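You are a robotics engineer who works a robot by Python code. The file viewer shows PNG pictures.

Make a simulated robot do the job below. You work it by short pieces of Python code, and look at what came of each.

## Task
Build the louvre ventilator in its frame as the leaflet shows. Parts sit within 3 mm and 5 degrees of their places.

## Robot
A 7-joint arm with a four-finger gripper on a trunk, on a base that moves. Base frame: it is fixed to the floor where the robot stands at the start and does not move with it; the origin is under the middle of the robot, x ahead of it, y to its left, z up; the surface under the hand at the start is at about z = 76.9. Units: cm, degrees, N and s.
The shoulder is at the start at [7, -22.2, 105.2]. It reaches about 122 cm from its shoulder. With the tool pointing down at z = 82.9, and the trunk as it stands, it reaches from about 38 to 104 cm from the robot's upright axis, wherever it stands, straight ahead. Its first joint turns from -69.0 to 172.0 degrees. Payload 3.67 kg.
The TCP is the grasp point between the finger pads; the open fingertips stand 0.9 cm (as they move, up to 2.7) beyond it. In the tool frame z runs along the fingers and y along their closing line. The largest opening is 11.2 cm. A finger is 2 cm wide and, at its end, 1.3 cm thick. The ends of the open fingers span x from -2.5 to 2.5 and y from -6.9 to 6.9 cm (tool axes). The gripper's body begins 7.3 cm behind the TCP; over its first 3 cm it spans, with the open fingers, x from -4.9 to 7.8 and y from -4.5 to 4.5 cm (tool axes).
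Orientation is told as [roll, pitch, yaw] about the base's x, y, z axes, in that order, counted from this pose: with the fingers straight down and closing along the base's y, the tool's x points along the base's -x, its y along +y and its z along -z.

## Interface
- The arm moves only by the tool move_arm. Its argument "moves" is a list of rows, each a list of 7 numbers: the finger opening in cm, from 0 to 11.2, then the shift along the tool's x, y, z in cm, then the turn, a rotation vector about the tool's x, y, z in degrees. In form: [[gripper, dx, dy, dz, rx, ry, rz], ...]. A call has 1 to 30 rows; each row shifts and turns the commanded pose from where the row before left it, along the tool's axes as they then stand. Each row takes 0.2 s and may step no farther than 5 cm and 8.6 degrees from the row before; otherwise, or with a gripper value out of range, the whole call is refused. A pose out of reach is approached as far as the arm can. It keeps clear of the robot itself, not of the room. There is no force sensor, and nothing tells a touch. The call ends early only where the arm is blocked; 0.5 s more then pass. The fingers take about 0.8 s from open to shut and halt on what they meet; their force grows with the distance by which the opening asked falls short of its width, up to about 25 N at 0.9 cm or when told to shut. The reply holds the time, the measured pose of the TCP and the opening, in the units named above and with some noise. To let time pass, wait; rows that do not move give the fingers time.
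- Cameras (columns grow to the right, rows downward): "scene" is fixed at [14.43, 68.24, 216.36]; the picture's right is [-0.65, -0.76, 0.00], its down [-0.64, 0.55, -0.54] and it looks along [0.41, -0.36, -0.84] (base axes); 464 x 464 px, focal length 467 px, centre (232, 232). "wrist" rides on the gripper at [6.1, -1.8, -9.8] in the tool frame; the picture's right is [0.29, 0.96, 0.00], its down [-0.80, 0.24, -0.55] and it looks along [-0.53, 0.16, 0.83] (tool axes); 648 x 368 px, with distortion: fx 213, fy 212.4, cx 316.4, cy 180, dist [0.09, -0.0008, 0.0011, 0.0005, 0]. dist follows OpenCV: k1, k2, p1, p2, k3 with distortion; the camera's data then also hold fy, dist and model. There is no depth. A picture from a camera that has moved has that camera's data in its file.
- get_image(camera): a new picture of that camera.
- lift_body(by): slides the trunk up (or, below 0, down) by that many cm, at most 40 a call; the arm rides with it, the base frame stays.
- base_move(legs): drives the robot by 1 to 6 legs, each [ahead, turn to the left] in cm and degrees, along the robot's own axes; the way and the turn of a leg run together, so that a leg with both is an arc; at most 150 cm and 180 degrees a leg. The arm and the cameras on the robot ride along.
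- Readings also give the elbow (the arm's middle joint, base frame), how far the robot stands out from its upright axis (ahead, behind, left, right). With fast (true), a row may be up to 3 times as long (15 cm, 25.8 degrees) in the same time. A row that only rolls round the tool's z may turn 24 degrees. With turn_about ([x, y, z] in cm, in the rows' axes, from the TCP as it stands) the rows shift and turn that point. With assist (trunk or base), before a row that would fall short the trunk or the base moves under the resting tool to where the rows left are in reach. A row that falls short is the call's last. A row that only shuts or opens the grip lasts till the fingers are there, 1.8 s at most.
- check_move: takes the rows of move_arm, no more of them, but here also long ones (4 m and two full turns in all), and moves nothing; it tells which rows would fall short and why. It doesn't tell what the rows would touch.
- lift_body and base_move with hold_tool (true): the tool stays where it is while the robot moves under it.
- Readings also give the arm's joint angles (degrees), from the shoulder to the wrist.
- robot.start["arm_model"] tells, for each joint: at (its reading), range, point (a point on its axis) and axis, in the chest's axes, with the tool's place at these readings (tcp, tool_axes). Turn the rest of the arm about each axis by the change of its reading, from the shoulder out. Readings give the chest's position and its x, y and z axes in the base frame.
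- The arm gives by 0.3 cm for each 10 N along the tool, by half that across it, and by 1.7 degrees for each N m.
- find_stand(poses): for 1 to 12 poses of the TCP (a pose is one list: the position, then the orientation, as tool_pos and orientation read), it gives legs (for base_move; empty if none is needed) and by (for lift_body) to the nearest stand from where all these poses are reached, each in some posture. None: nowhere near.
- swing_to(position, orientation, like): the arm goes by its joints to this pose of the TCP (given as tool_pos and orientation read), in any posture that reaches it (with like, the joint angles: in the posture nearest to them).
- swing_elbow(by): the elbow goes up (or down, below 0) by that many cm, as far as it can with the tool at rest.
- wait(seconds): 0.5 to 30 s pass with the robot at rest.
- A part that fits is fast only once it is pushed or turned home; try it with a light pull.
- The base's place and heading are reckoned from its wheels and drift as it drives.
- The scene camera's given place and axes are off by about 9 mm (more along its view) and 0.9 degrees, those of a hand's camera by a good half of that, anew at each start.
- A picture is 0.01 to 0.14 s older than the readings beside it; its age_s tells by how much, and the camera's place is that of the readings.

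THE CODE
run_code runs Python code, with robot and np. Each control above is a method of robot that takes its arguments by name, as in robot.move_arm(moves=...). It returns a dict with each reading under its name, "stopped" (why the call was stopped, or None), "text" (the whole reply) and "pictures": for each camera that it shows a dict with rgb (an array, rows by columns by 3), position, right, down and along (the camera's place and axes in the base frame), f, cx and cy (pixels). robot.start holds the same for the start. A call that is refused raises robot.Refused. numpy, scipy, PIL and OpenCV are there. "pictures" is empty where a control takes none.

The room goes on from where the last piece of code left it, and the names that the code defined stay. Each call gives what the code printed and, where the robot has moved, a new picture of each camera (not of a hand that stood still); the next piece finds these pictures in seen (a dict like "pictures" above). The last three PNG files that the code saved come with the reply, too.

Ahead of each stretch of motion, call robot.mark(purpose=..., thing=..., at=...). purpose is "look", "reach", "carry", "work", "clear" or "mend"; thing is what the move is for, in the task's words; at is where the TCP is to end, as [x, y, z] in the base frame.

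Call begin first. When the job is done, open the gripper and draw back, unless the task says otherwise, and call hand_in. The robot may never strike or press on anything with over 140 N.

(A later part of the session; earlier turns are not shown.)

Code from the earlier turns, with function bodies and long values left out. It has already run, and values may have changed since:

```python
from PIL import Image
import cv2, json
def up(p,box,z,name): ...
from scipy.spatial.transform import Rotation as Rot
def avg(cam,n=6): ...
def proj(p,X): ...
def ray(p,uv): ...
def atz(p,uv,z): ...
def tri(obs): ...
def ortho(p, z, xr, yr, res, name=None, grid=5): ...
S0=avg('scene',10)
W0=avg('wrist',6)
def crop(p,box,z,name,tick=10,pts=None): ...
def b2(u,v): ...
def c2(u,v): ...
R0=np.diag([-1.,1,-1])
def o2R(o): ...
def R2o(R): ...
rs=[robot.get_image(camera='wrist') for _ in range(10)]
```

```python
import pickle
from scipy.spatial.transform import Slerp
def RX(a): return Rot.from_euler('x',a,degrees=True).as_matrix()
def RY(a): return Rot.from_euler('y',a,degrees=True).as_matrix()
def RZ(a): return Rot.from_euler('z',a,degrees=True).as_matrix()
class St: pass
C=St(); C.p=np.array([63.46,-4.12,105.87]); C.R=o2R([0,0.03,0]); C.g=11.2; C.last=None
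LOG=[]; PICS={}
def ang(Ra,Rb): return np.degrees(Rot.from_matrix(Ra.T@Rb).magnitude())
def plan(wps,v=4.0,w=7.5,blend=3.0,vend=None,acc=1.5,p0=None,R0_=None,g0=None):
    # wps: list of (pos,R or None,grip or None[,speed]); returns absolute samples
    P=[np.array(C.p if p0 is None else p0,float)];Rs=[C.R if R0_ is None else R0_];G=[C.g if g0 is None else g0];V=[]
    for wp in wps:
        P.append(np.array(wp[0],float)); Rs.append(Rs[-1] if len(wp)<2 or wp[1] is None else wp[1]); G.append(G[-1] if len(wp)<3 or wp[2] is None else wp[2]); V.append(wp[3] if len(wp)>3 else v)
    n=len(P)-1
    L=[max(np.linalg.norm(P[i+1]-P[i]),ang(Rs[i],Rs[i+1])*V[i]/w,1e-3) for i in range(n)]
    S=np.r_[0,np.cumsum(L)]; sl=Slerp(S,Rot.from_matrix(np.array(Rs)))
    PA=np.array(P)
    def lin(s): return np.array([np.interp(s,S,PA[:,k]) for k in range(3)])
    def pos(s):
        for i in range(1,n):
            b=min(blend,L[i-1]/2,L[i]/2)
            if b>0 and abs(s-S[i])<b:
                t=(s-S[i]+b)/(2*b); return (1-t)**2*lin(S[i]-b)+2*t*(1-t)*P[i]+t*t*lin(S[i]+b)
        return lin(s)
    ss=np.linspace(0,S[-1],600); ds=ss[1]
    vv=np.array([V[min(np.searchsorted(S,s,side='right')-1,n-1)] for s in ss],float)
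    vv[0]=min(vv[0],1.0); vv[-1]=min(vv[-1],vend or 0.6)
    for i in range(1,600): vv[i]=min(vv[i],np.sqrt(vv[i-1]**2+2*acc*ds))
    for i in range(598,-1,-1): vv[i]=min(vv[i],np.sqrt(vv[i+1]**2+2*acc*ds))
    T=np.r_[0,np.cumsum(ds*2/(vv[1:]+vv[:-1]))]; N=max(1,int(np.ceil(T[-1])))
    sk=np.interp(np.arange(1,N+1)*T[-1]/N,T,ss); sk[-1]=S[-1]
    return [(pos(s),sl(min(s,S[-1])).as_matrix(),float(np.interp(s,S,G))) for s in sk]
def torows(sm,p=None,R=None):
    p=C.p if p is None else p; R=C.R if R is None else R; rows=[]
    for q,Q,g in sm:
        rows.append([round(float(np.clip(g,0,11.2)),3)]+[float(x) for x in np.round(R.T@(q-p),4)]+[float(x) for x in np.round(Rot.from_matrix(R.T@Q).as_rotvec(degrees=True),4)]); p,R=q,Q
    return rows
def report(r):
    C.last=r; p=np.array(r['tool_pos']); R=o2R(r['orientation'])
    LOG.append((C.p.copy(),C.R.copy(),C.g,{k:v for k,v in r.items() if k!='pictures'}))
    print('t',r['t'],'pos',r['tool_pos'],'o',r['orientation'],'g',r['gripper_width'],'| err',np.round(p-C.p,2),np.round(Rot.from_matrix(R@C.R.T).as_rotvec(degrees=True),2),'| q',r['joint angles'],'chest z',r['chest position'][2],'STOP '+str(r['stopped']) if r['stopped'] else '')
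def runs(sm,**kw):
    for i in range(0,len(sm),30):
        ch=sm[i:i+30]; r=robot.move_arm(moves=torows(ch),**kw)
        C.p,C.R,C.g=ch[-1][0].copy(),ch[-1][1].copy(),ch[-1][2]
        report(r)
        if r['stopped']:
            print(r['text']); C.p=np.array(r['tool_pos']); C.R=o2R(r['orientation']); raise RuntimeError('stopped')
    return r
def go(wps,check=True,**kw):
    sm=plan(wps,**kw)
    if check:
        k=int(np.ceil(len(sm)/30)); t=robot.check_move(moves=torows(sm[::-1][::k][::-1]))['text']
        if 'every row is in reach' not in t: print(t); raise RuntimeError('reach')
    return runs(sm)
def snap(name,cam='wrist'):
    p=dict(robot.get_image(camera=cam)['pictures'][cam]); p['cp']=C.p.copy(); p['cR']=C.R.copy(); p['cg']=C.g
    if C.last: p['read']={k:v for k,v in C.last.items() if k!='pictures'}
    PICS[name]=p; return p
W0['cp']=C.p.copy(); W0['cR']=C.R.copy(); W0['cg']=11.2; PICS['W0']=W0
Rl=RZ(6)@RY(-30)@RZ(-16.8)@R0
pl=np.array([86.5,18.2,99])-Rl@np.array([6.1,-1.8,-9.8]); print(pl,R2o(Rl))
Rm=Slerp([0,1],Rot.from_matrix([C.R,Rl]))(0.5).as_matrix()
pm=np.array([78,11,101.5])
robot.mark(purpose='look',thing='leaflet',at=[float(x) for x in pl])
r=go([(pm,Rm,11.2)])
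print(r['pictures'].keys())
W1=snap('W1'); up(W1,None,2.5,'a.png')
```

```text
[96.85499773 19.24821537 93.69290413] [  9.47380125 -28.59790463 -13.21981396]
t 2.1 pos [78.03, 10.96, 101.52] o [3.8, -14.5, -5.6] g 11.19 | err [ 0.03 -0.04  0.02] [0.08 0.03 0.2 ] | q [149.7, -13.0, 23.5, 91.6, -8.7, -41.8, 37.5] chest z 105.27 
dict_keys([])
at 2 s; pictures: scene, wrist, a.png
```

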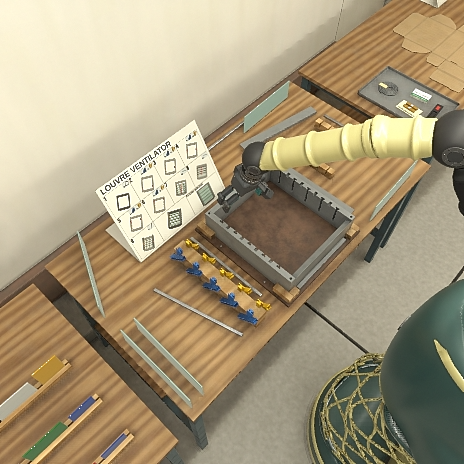

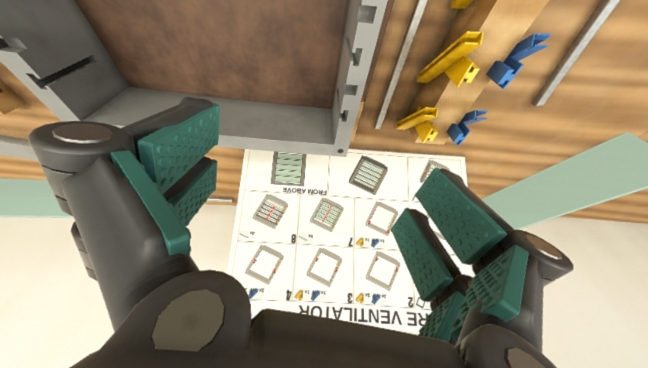

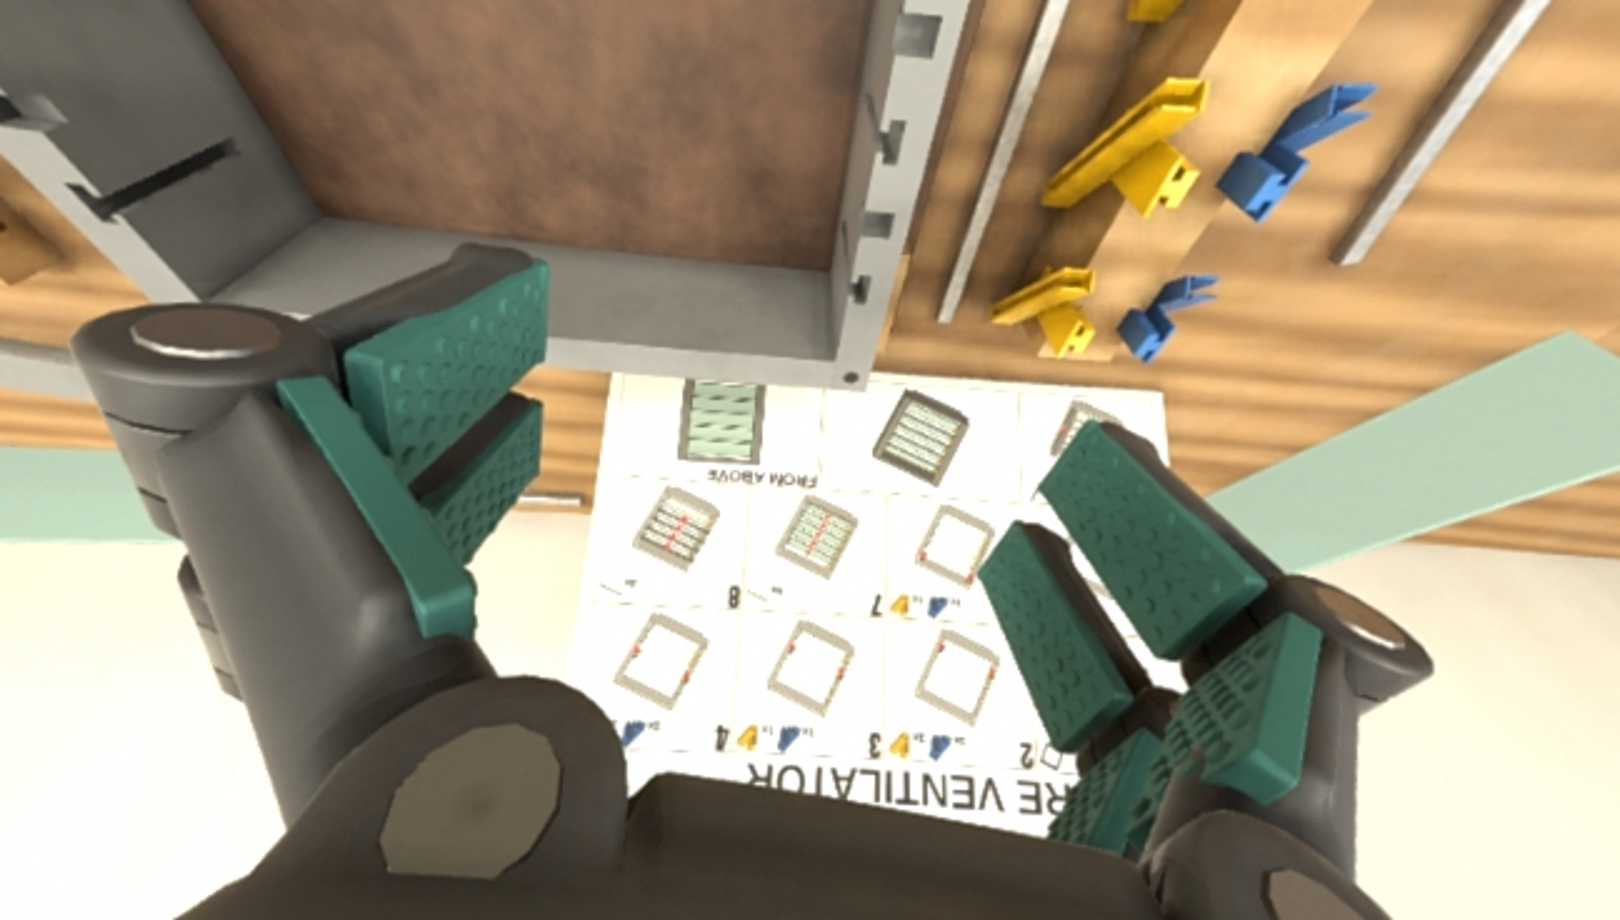

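```python
S1=snap('S1','scene')
def w0(u,v): return np.array([280+u/8-.5,230+v/8-.5])
for n,a,b in [('8',w0(433,675),c2(734,597)),('7',w0(797,720),c2(876,606)),('fromabove',w0(485,292),c2(760,463)),('final',w0(915,375),c2(937,486)),('hole',w0(780,140),c2(851,377))]:
    print(n,*tri([(W0,a),(W1,b)]))
im=crop(W1,(220,140,470,335),6,None,tick=0); Image.fromarray(im[::-1,::-1]).save('a.png')
crop(W1,(330,0,570,160),6,'b.png')
ortho(S1,76,(45,125),(-75,0),0.07,'c.png')
```

```text
8 [104.79903735  12.27990479  91.89493209] [array([ 0. , -0.3]), array([-0. ,  0.3])]
7 [103.50587024  22.28608388  92.06124141] [array([-0. , -0.2]), array([-0. ,  0.2])]
fromabove [99.69448028 12.84557413 83.7214716 ] [array([ 0.2, -0.6]), array([-0.3,  0.8])]
final [98.97945133 26.37789269 84.09245771] [array([ 0.2, -0.4]), array([-0.2,  0.5])]
hole [88.00128655 16.2642403  86.44428866] [array([ 0.4, -0.5]), array([-0.5,  0.7])]
at 2 s; pictures: a.png, b.png, c.png
```

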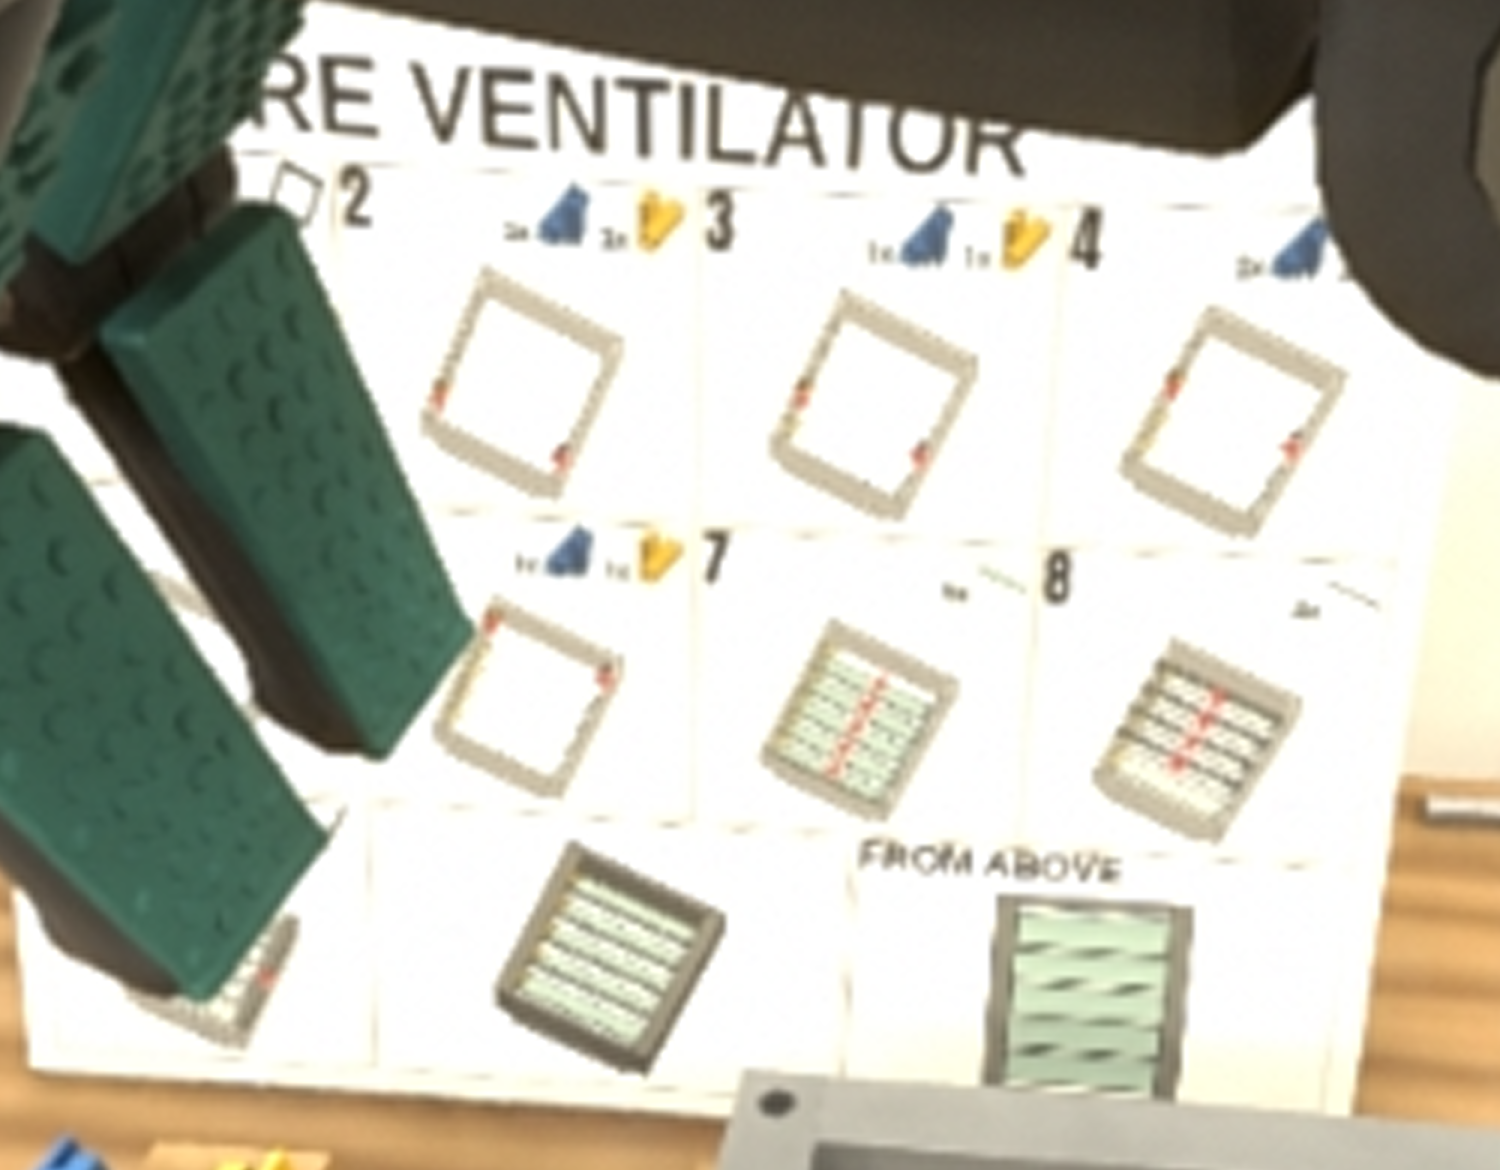

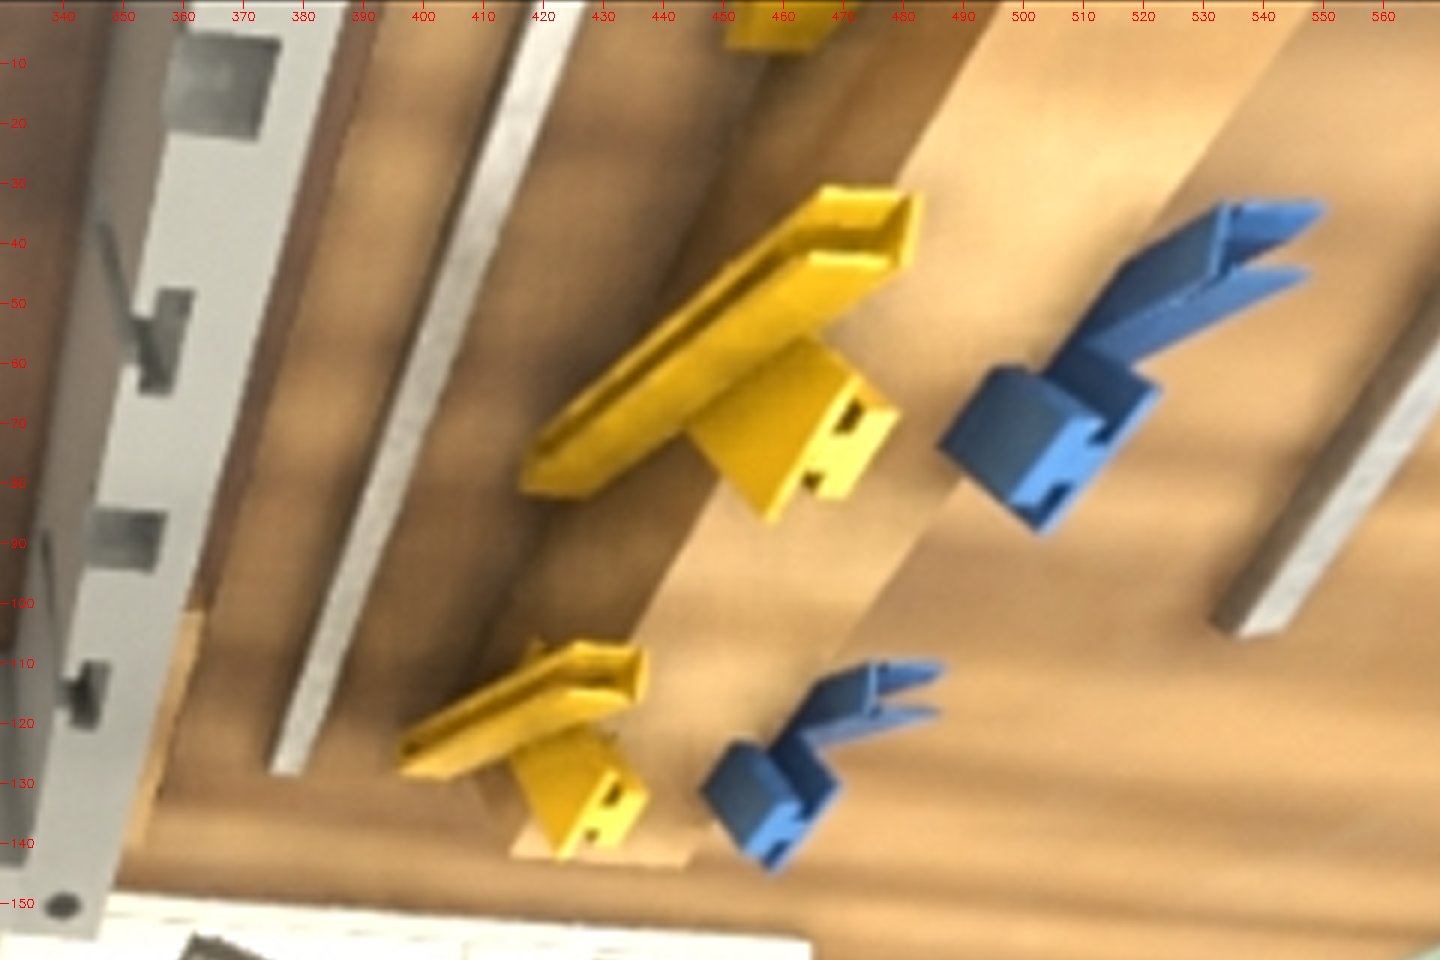

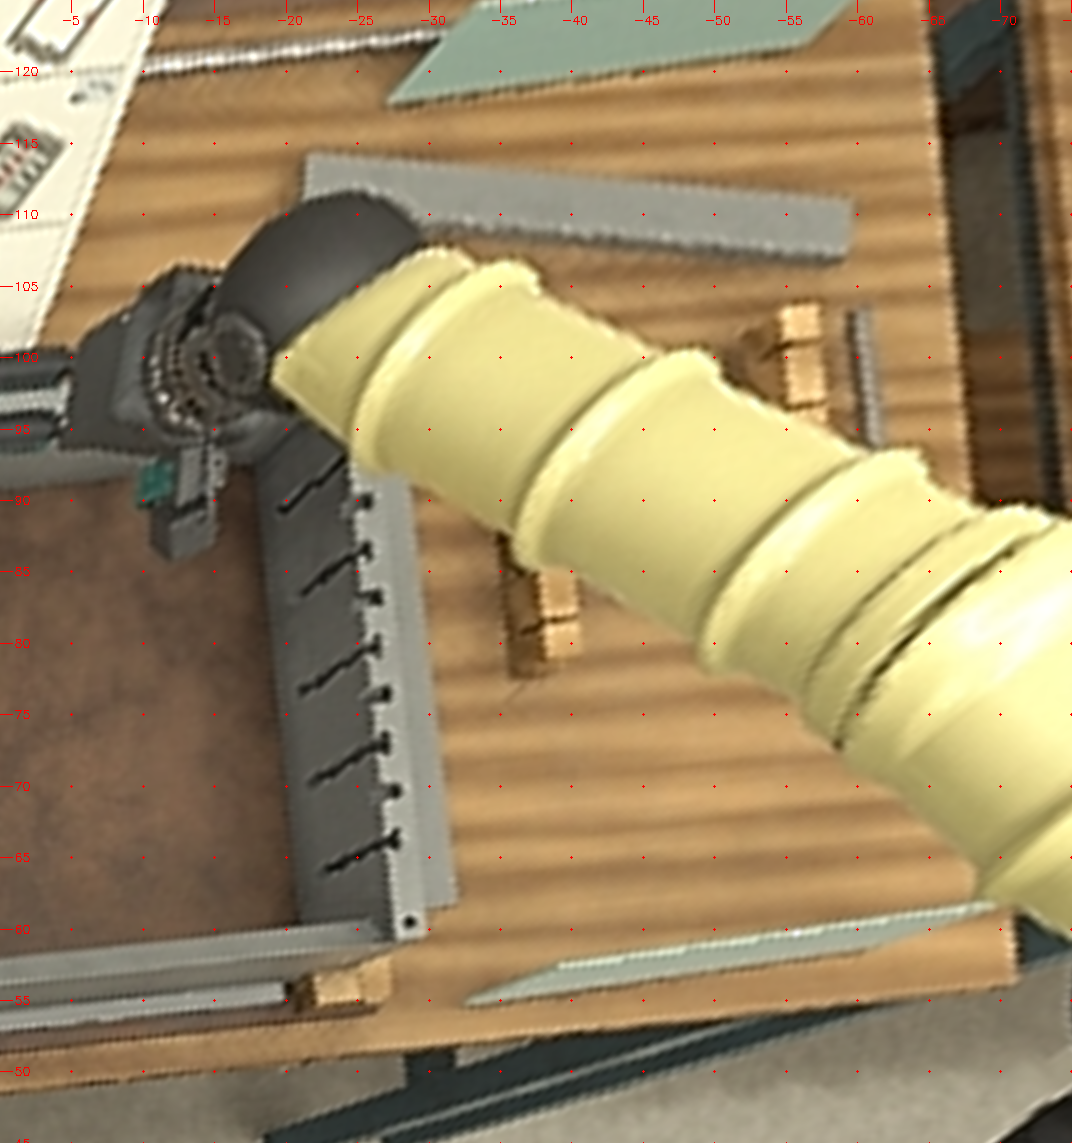

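```python
pl=np.array([86.3,15.5,98.7])-Rl@np.array([6.1,-1.8,-9.8]); print(pl)
robot.mark(purpose='look',thing='leaflet',at=[float(x) for x in pl])
r=go([(pl,Rl,11.2)])
W2=snap('W2'); S2=snap('S2','scene')
# rectify leaflet
ex=np.array([103.5,22.29,92.06])-np.array([104.8,12.28,91.9]); ex[2]=0; ex=-ex/np.linalg.norm(ex)
ey=np.array([99.69,12.85,83.72])-np.array([104.8,12.28,91.9]); ey-=ex*(ey@ex); ey/=np.linalg.norm(ey)
def rect(p,O,ex,ey,xr,yr,res,name):
    X,Y=np.meshgrid(np.arange(xr[0],xr[1],res),np.arange(yr[0],yr[1],res))
    uv=proj(p,O+X[...,None]*ex+Y[...,None]*ey).astype(np.float32)
    im=cv2.remap(p['rgb'],uv[...,0],uv[...,1],cv2.INTER_CUBIC)
    if name: Image.fromarray(im).save(name)
    return im
O=np.array([104.8,12.28,91.9])
rect(W2,O,ex,ey,(-32,13),(-13,19),0.028,'a.png')
ortho(S2,76,(45,125),(-75,0),0.07,'c.png')
```

```text
[96.65499773 16.54821537 93.39290413]
t 4.0 pos [96.69, 16.67, 93.41] o [9.4, -28.7, -13.2] g 11.19 | err [0.04 0.12 0.02] [-0.09 -0.08 -0.02] | q [128.7, -17.3, 20.5, 66.9, -27.2, -33.9, 54.6] chest z 105.31
at 4 s; pictures: scene, wrist, a.png, c.png
```

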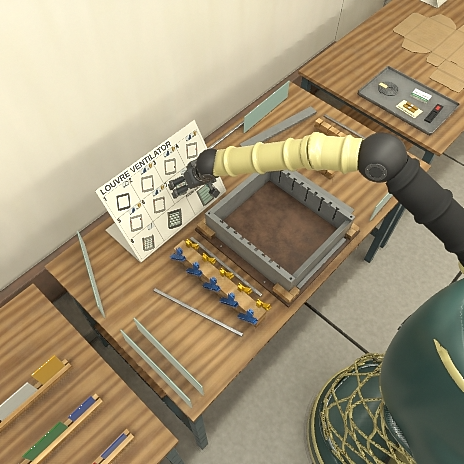

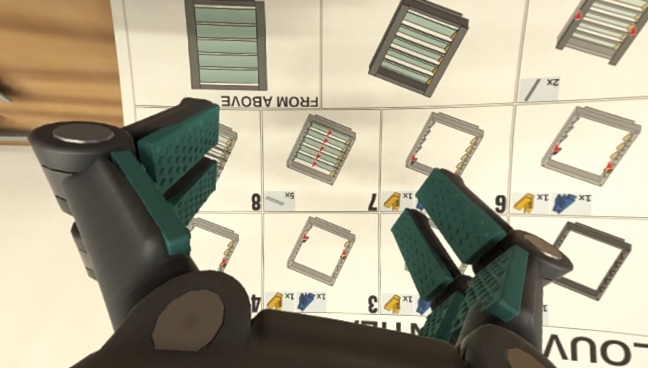

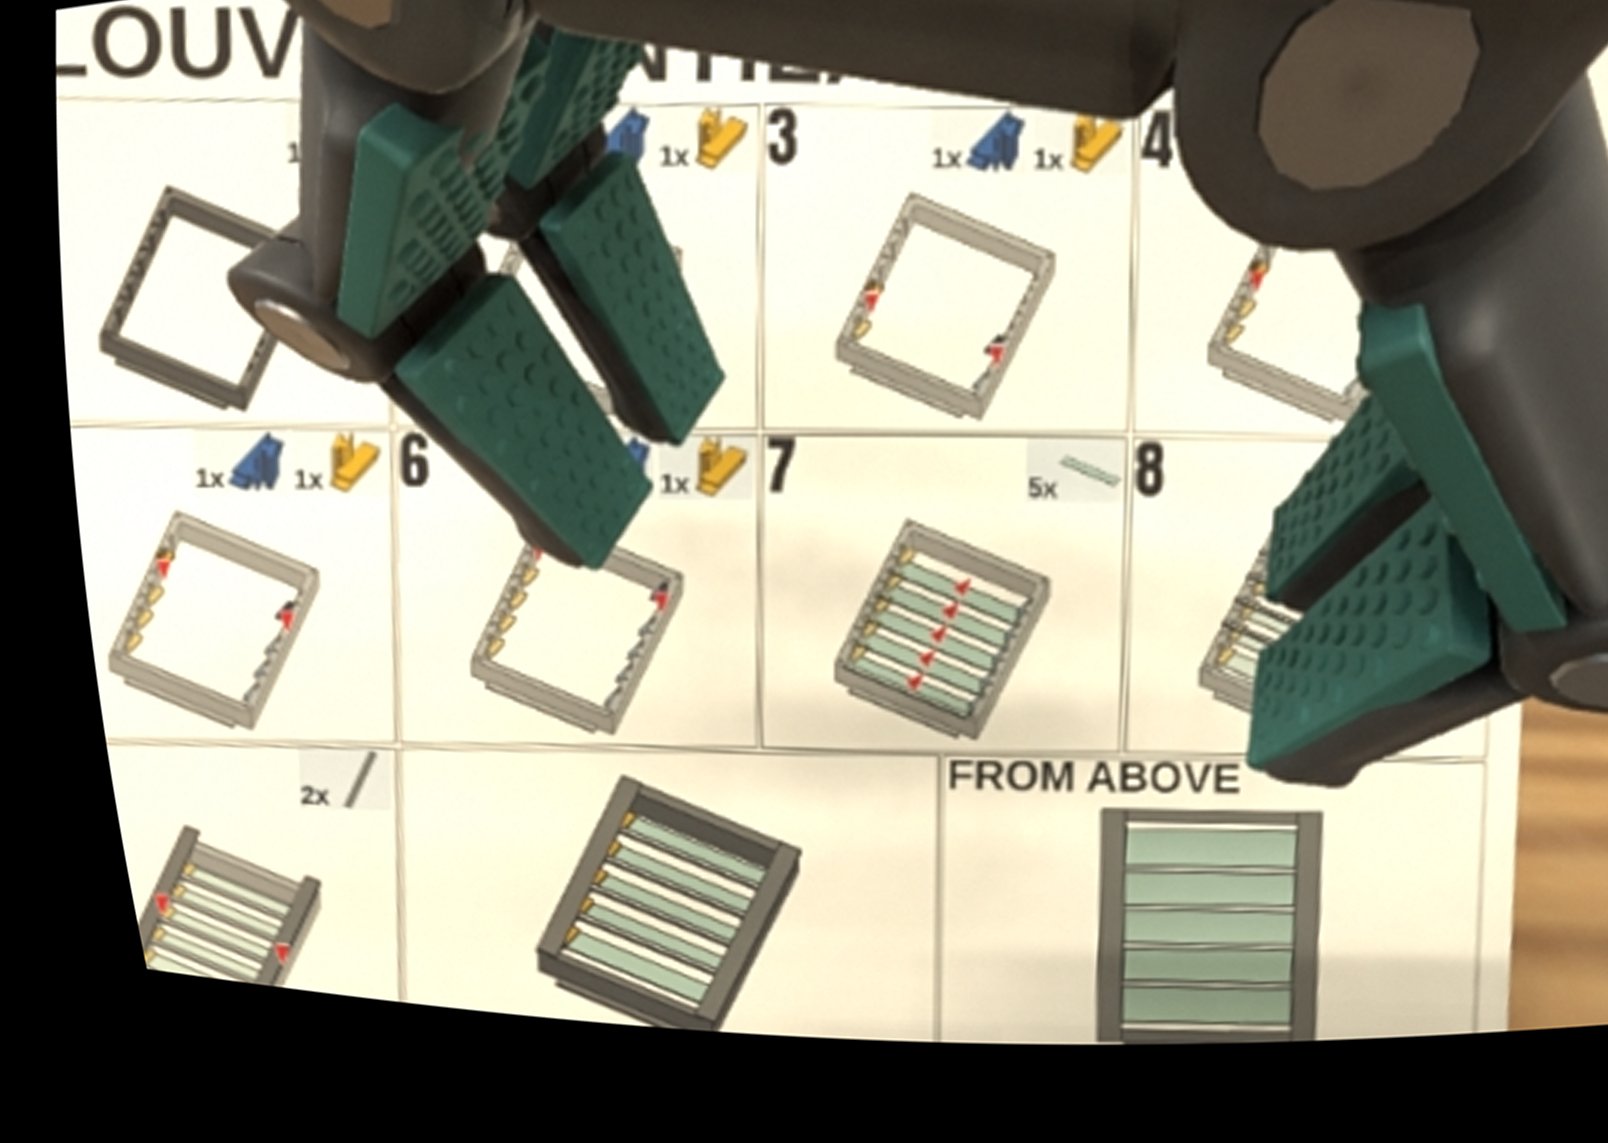

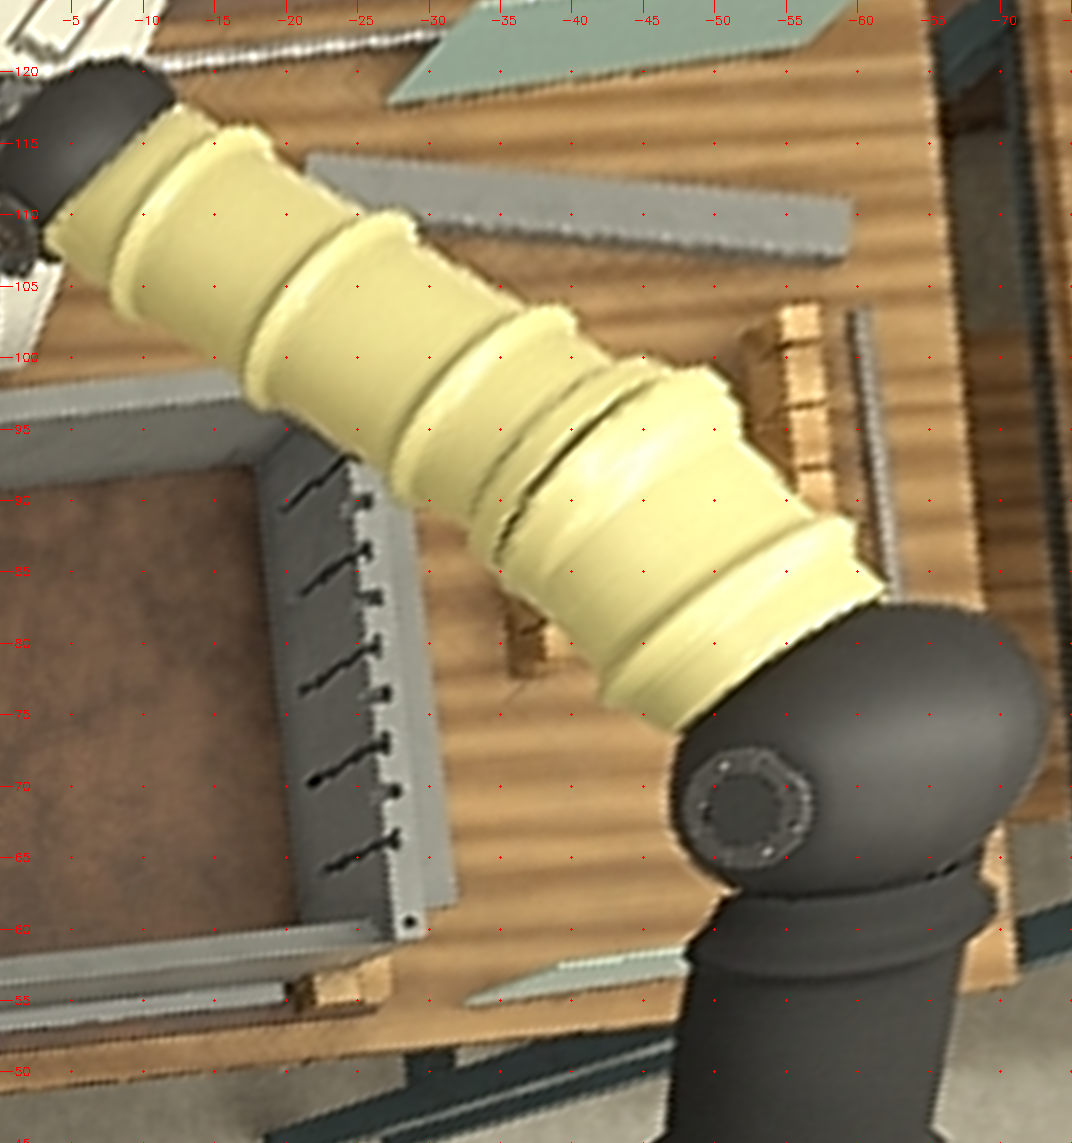

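```python
rect(W2,O,ex,ey,(-19,7),(0,17),0.016,'a.png')
rect(W2,O,ex,ey,(-31,-8),(-2,16),0.016,'b.png')
i1=ortho(W0,77,(45,125),(-70,-5),0.08,None); i2=ortho(S0,77,(45,125),(-70,-5),0.08,None)
Image.fromarray(np.hstack([i1,i2])).save('c.png')
```

```text
at 4 s; pictures: a.png, b.png, c.png
```

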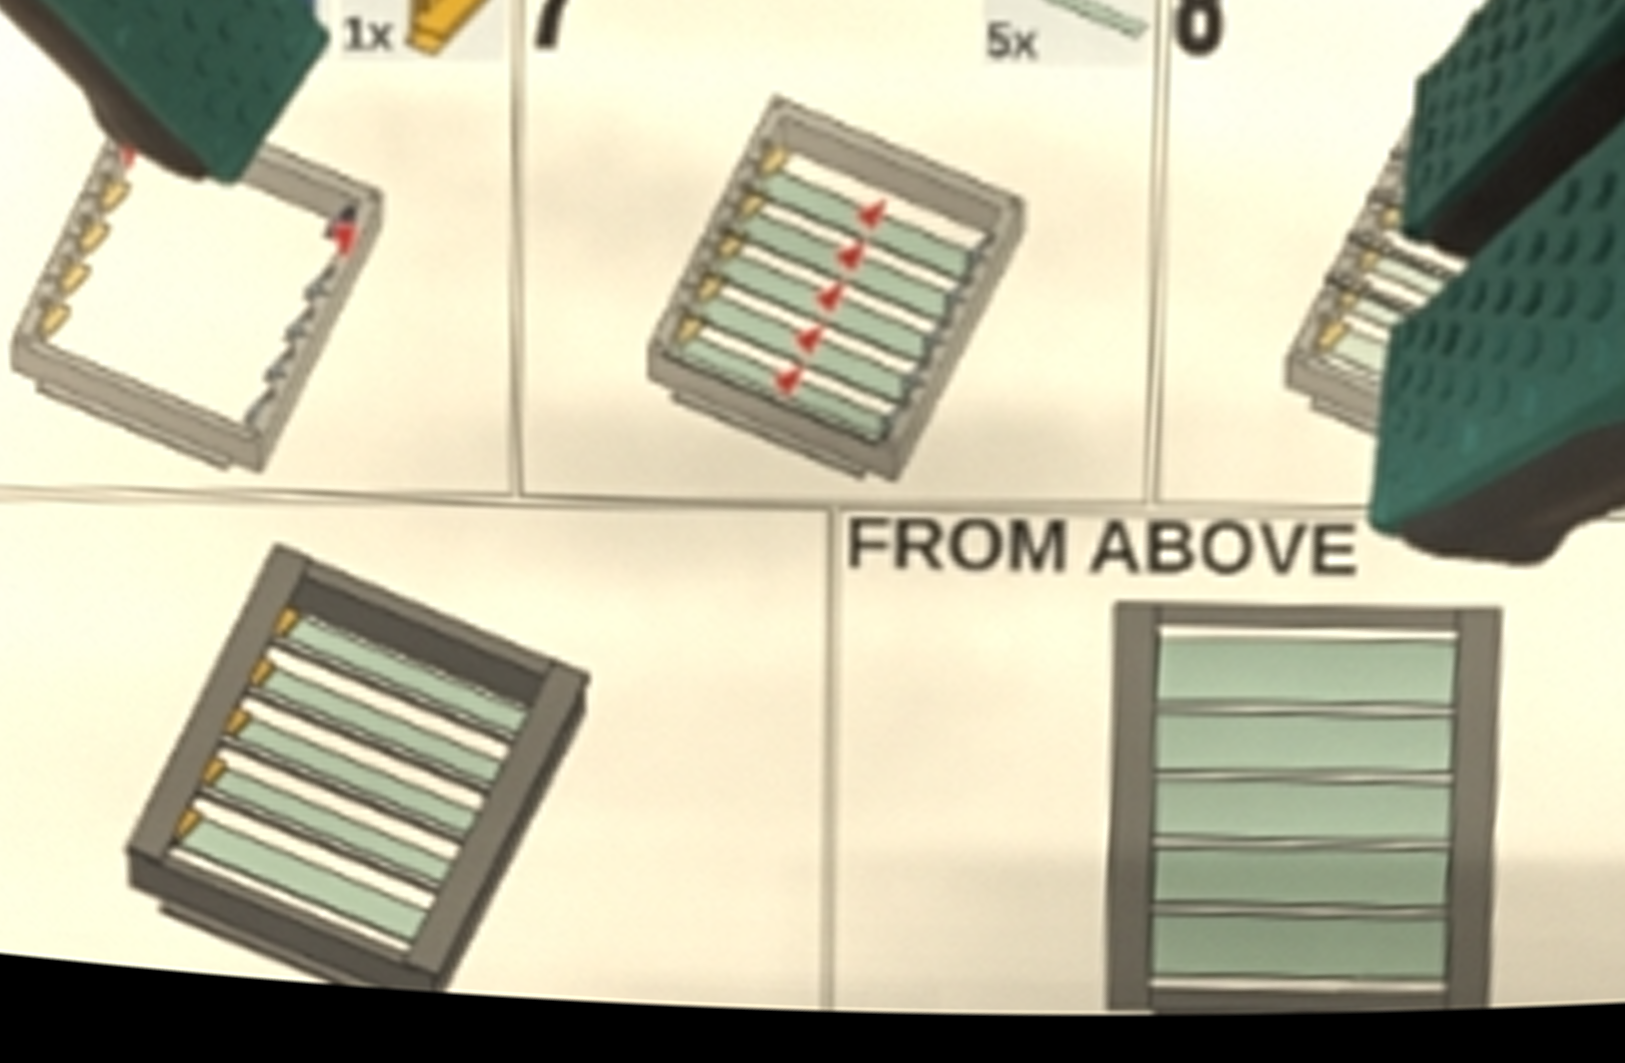

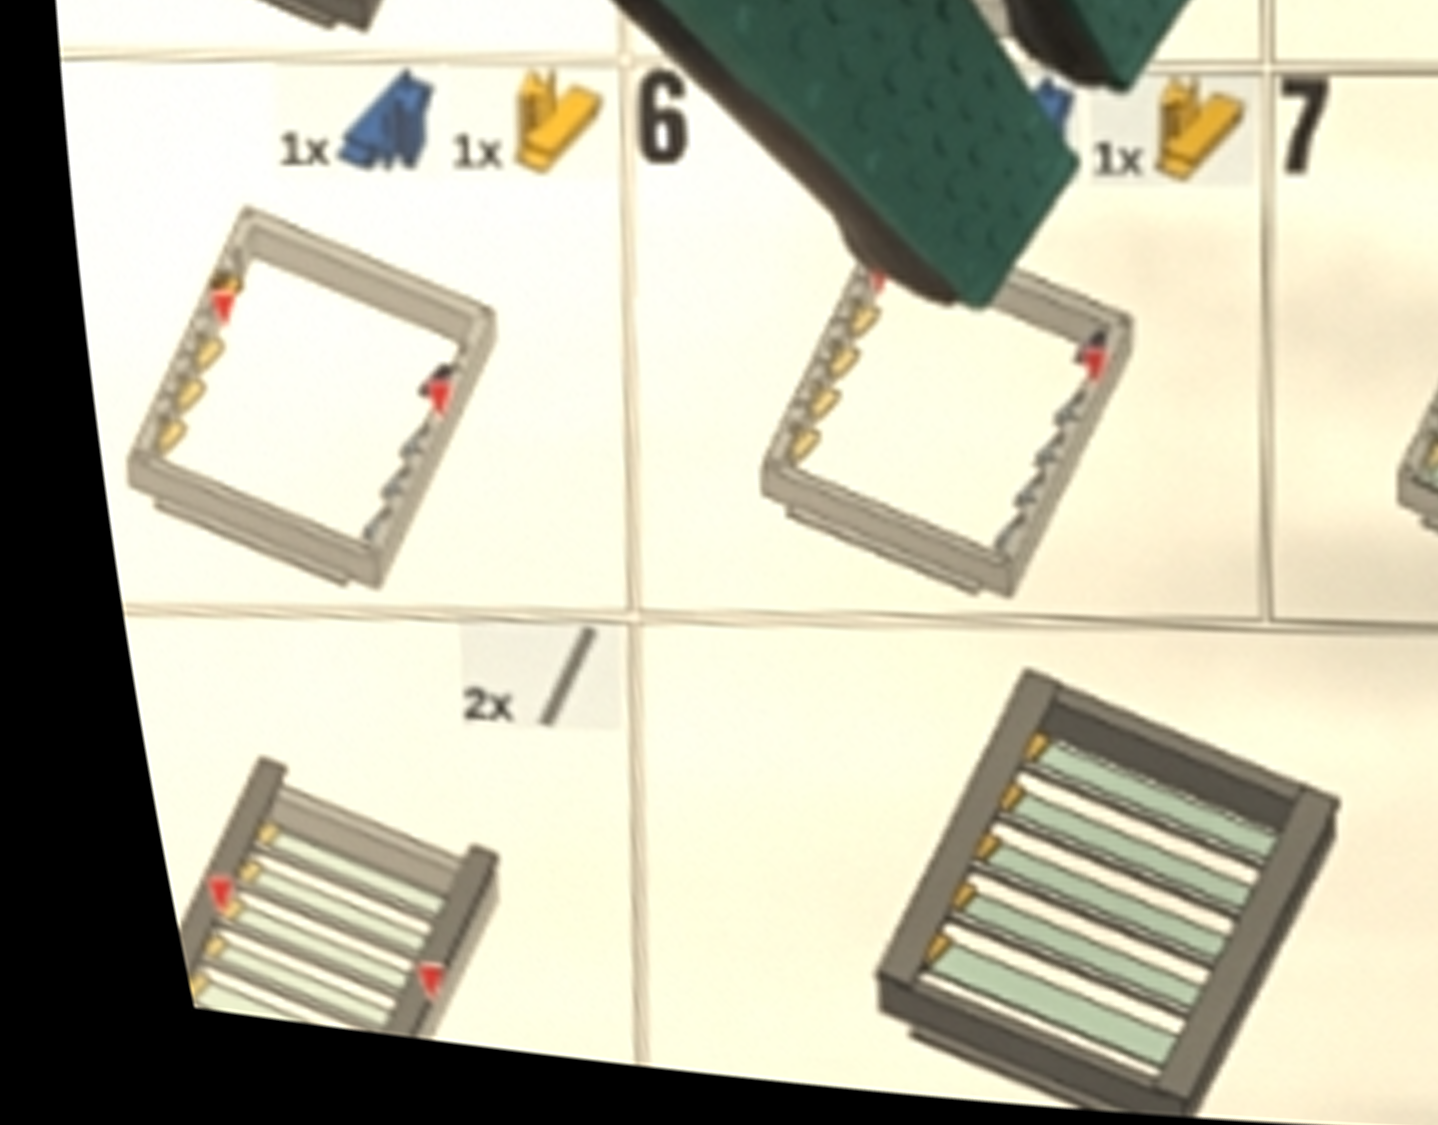

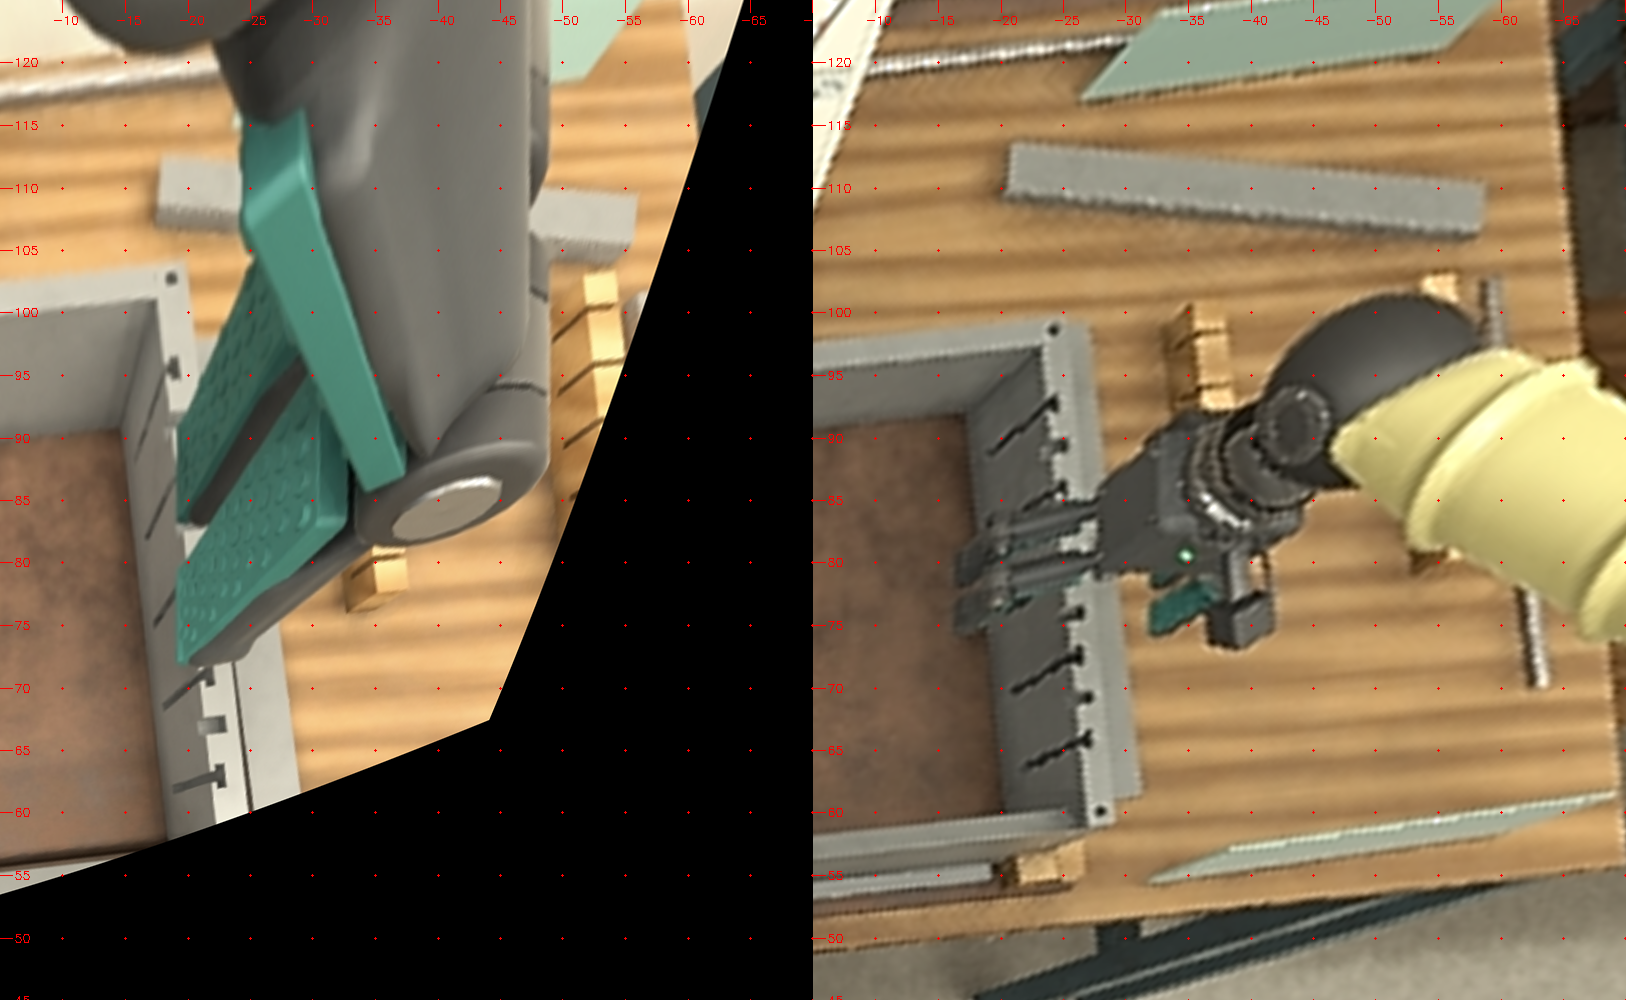

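```python
Rf=RZ(6.5)@R0
robot.mark(purpose='reach',thing='yellow clip 1',at=[54,22,84])
go([((86,19,99.5),Slerp([0,1],Rot.from_matrix([Rl,Rf]))(0.45).as_matrix(),11.2),((71,20.5,99),Rf,11.2)],blend=6)
W3=snap('W3'); S3=snap('S3','scene'); up(W3,None,2.5,'a.png')
ortho(S3,76,(45,125),(-75,0),0.07,'c.png')
```

```text
t 6.3 pos [70.89, 20.57, 98.96] o [0.2, -0.2, 6.3] g 11.19 | err [-0.11  0.07 -0.04] [ 0.22 -0.18 -0.2 ] | q [140.9, -10.1, 39.6, 85.5, -20.1, -59.1, 41.7] chest z 105.22
at 6 s; pictures: scene, wrist, a.png, c.png
```

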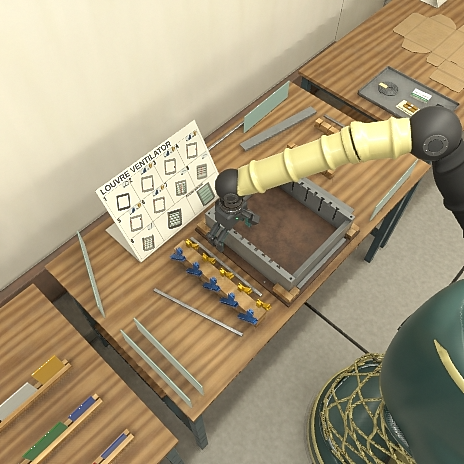

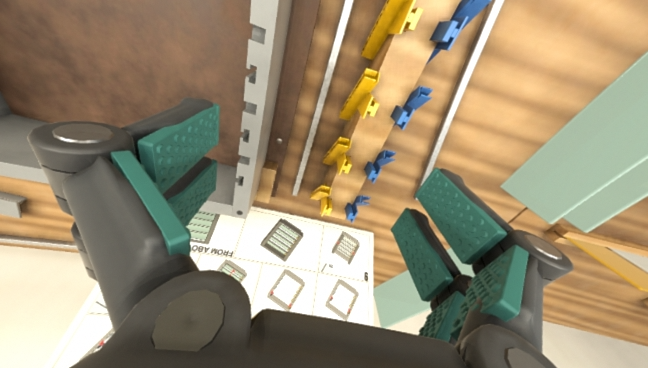

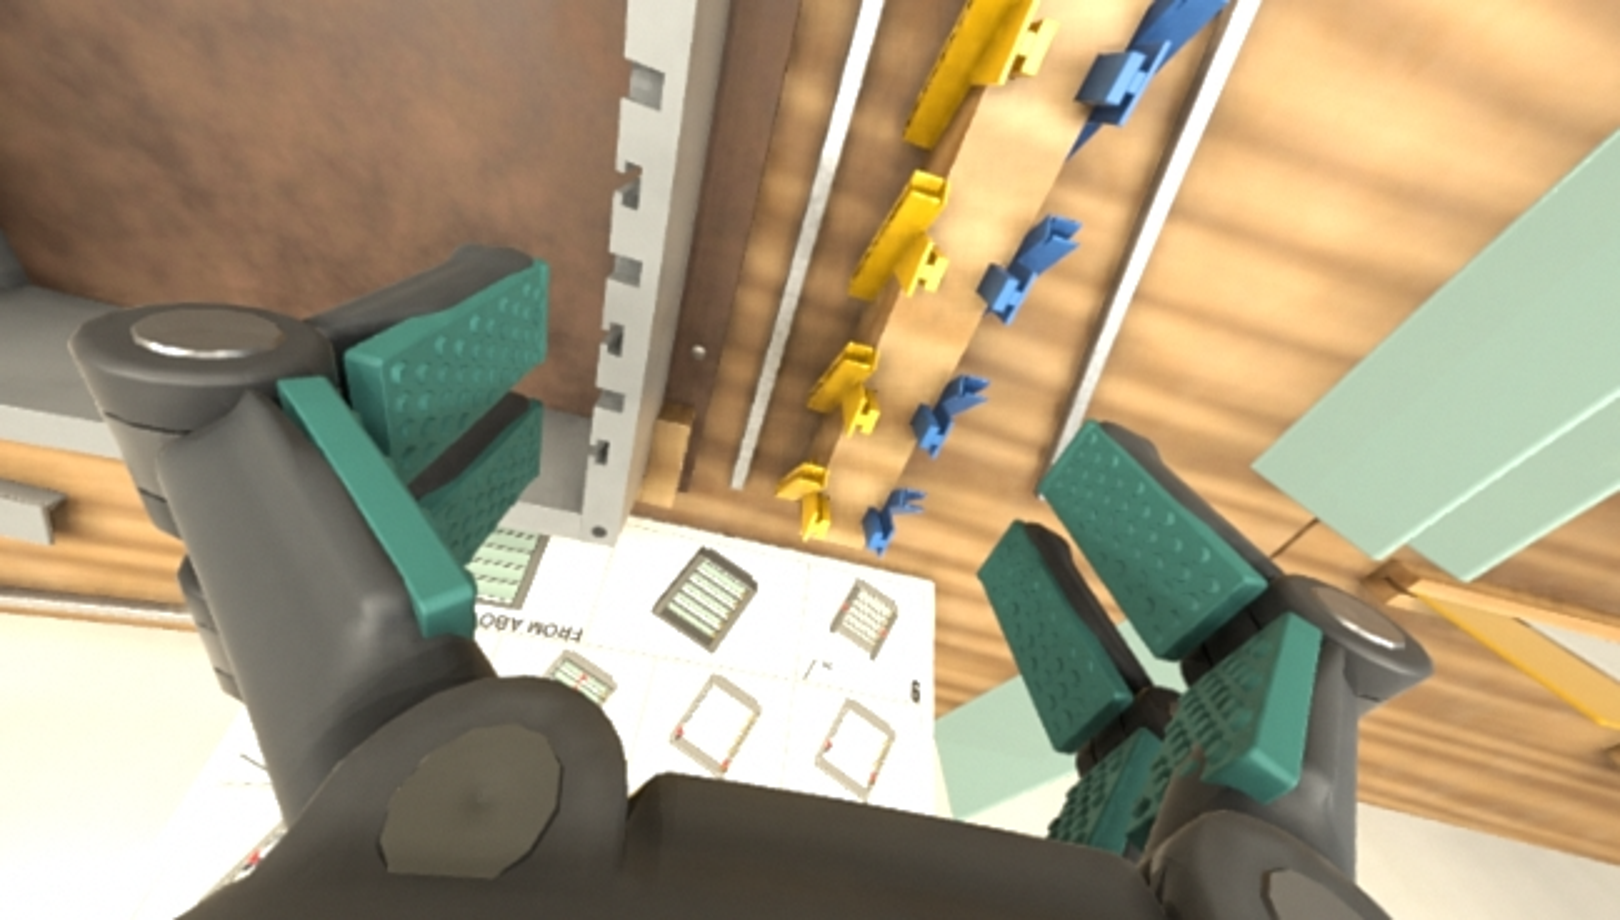

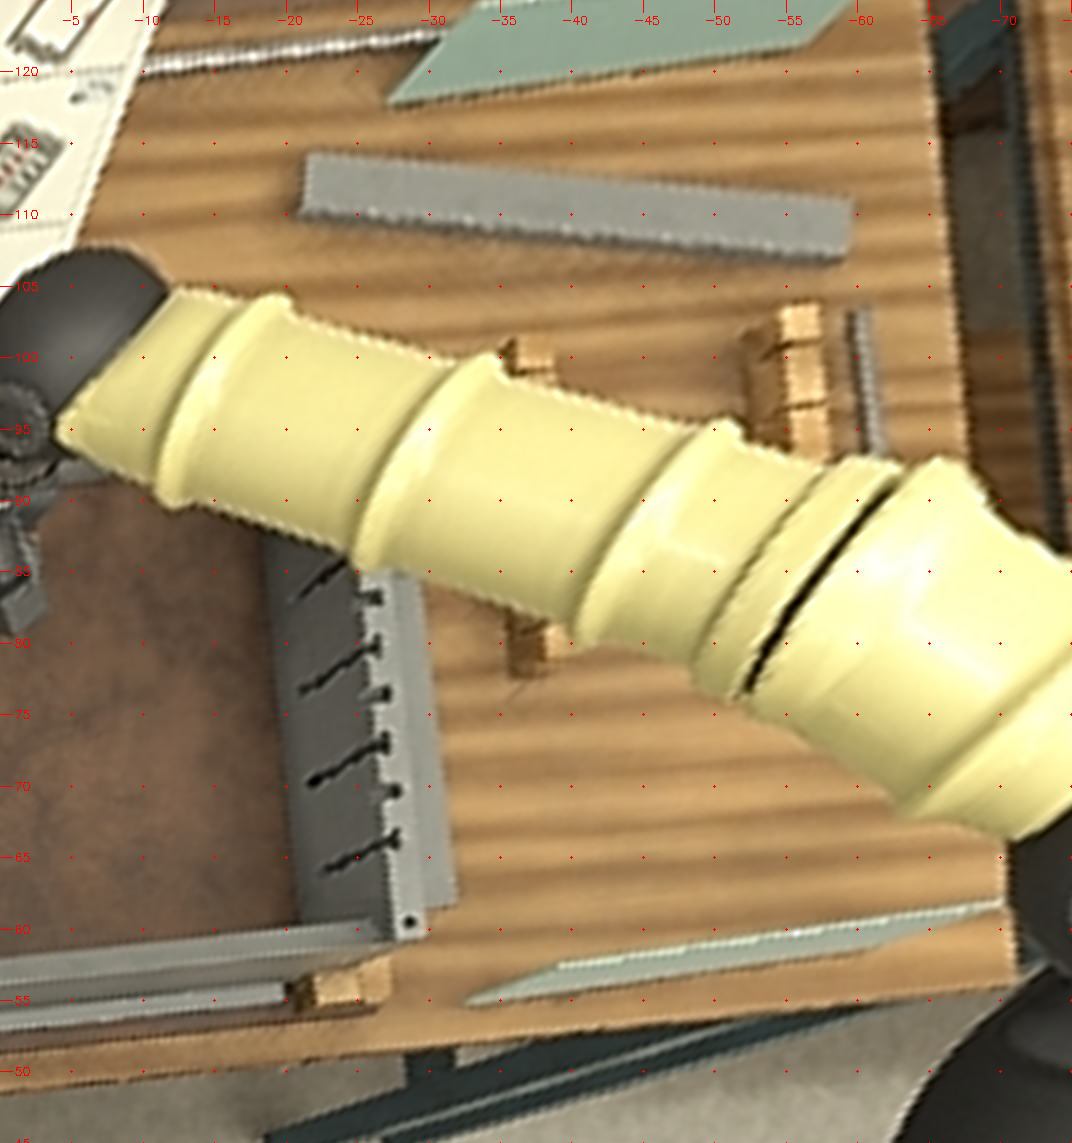

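```python
crop(W3,(320,0,500,150),8,'a.png')
crop(W3,(300,120,420,230),8,'b.png')
crop(W3,(220,0,310,225),6,'c.png')
for k,p in PICS.items():
    if k[0]=='W' and 'read' in p:
        Rc=np.array([p['right'],p['down'],p['along']]).T
        Rr=o2R(p['read']['orientation'])
        print(k,Rr.T@(p['position']-p['read']['tool_pos']),np.round(Rot.from_matrix(Rr.T@Rc).as_rotvec(degrees=True),2))
```

```text
W1 [ 6.24262795 -1.65750729 -9.6471999 ] [-28.74 -21.47  71.06]
W2 [ 6.13551757 -1.87696235 -9.68988321] [-28.89 -21.27  71.02]
W3 [ 6.00612657 -1.82405499 -9.83745226] [-28.82 -21.46  70.99]
at 6 s; pictures: a.png, b.png, c.png
```

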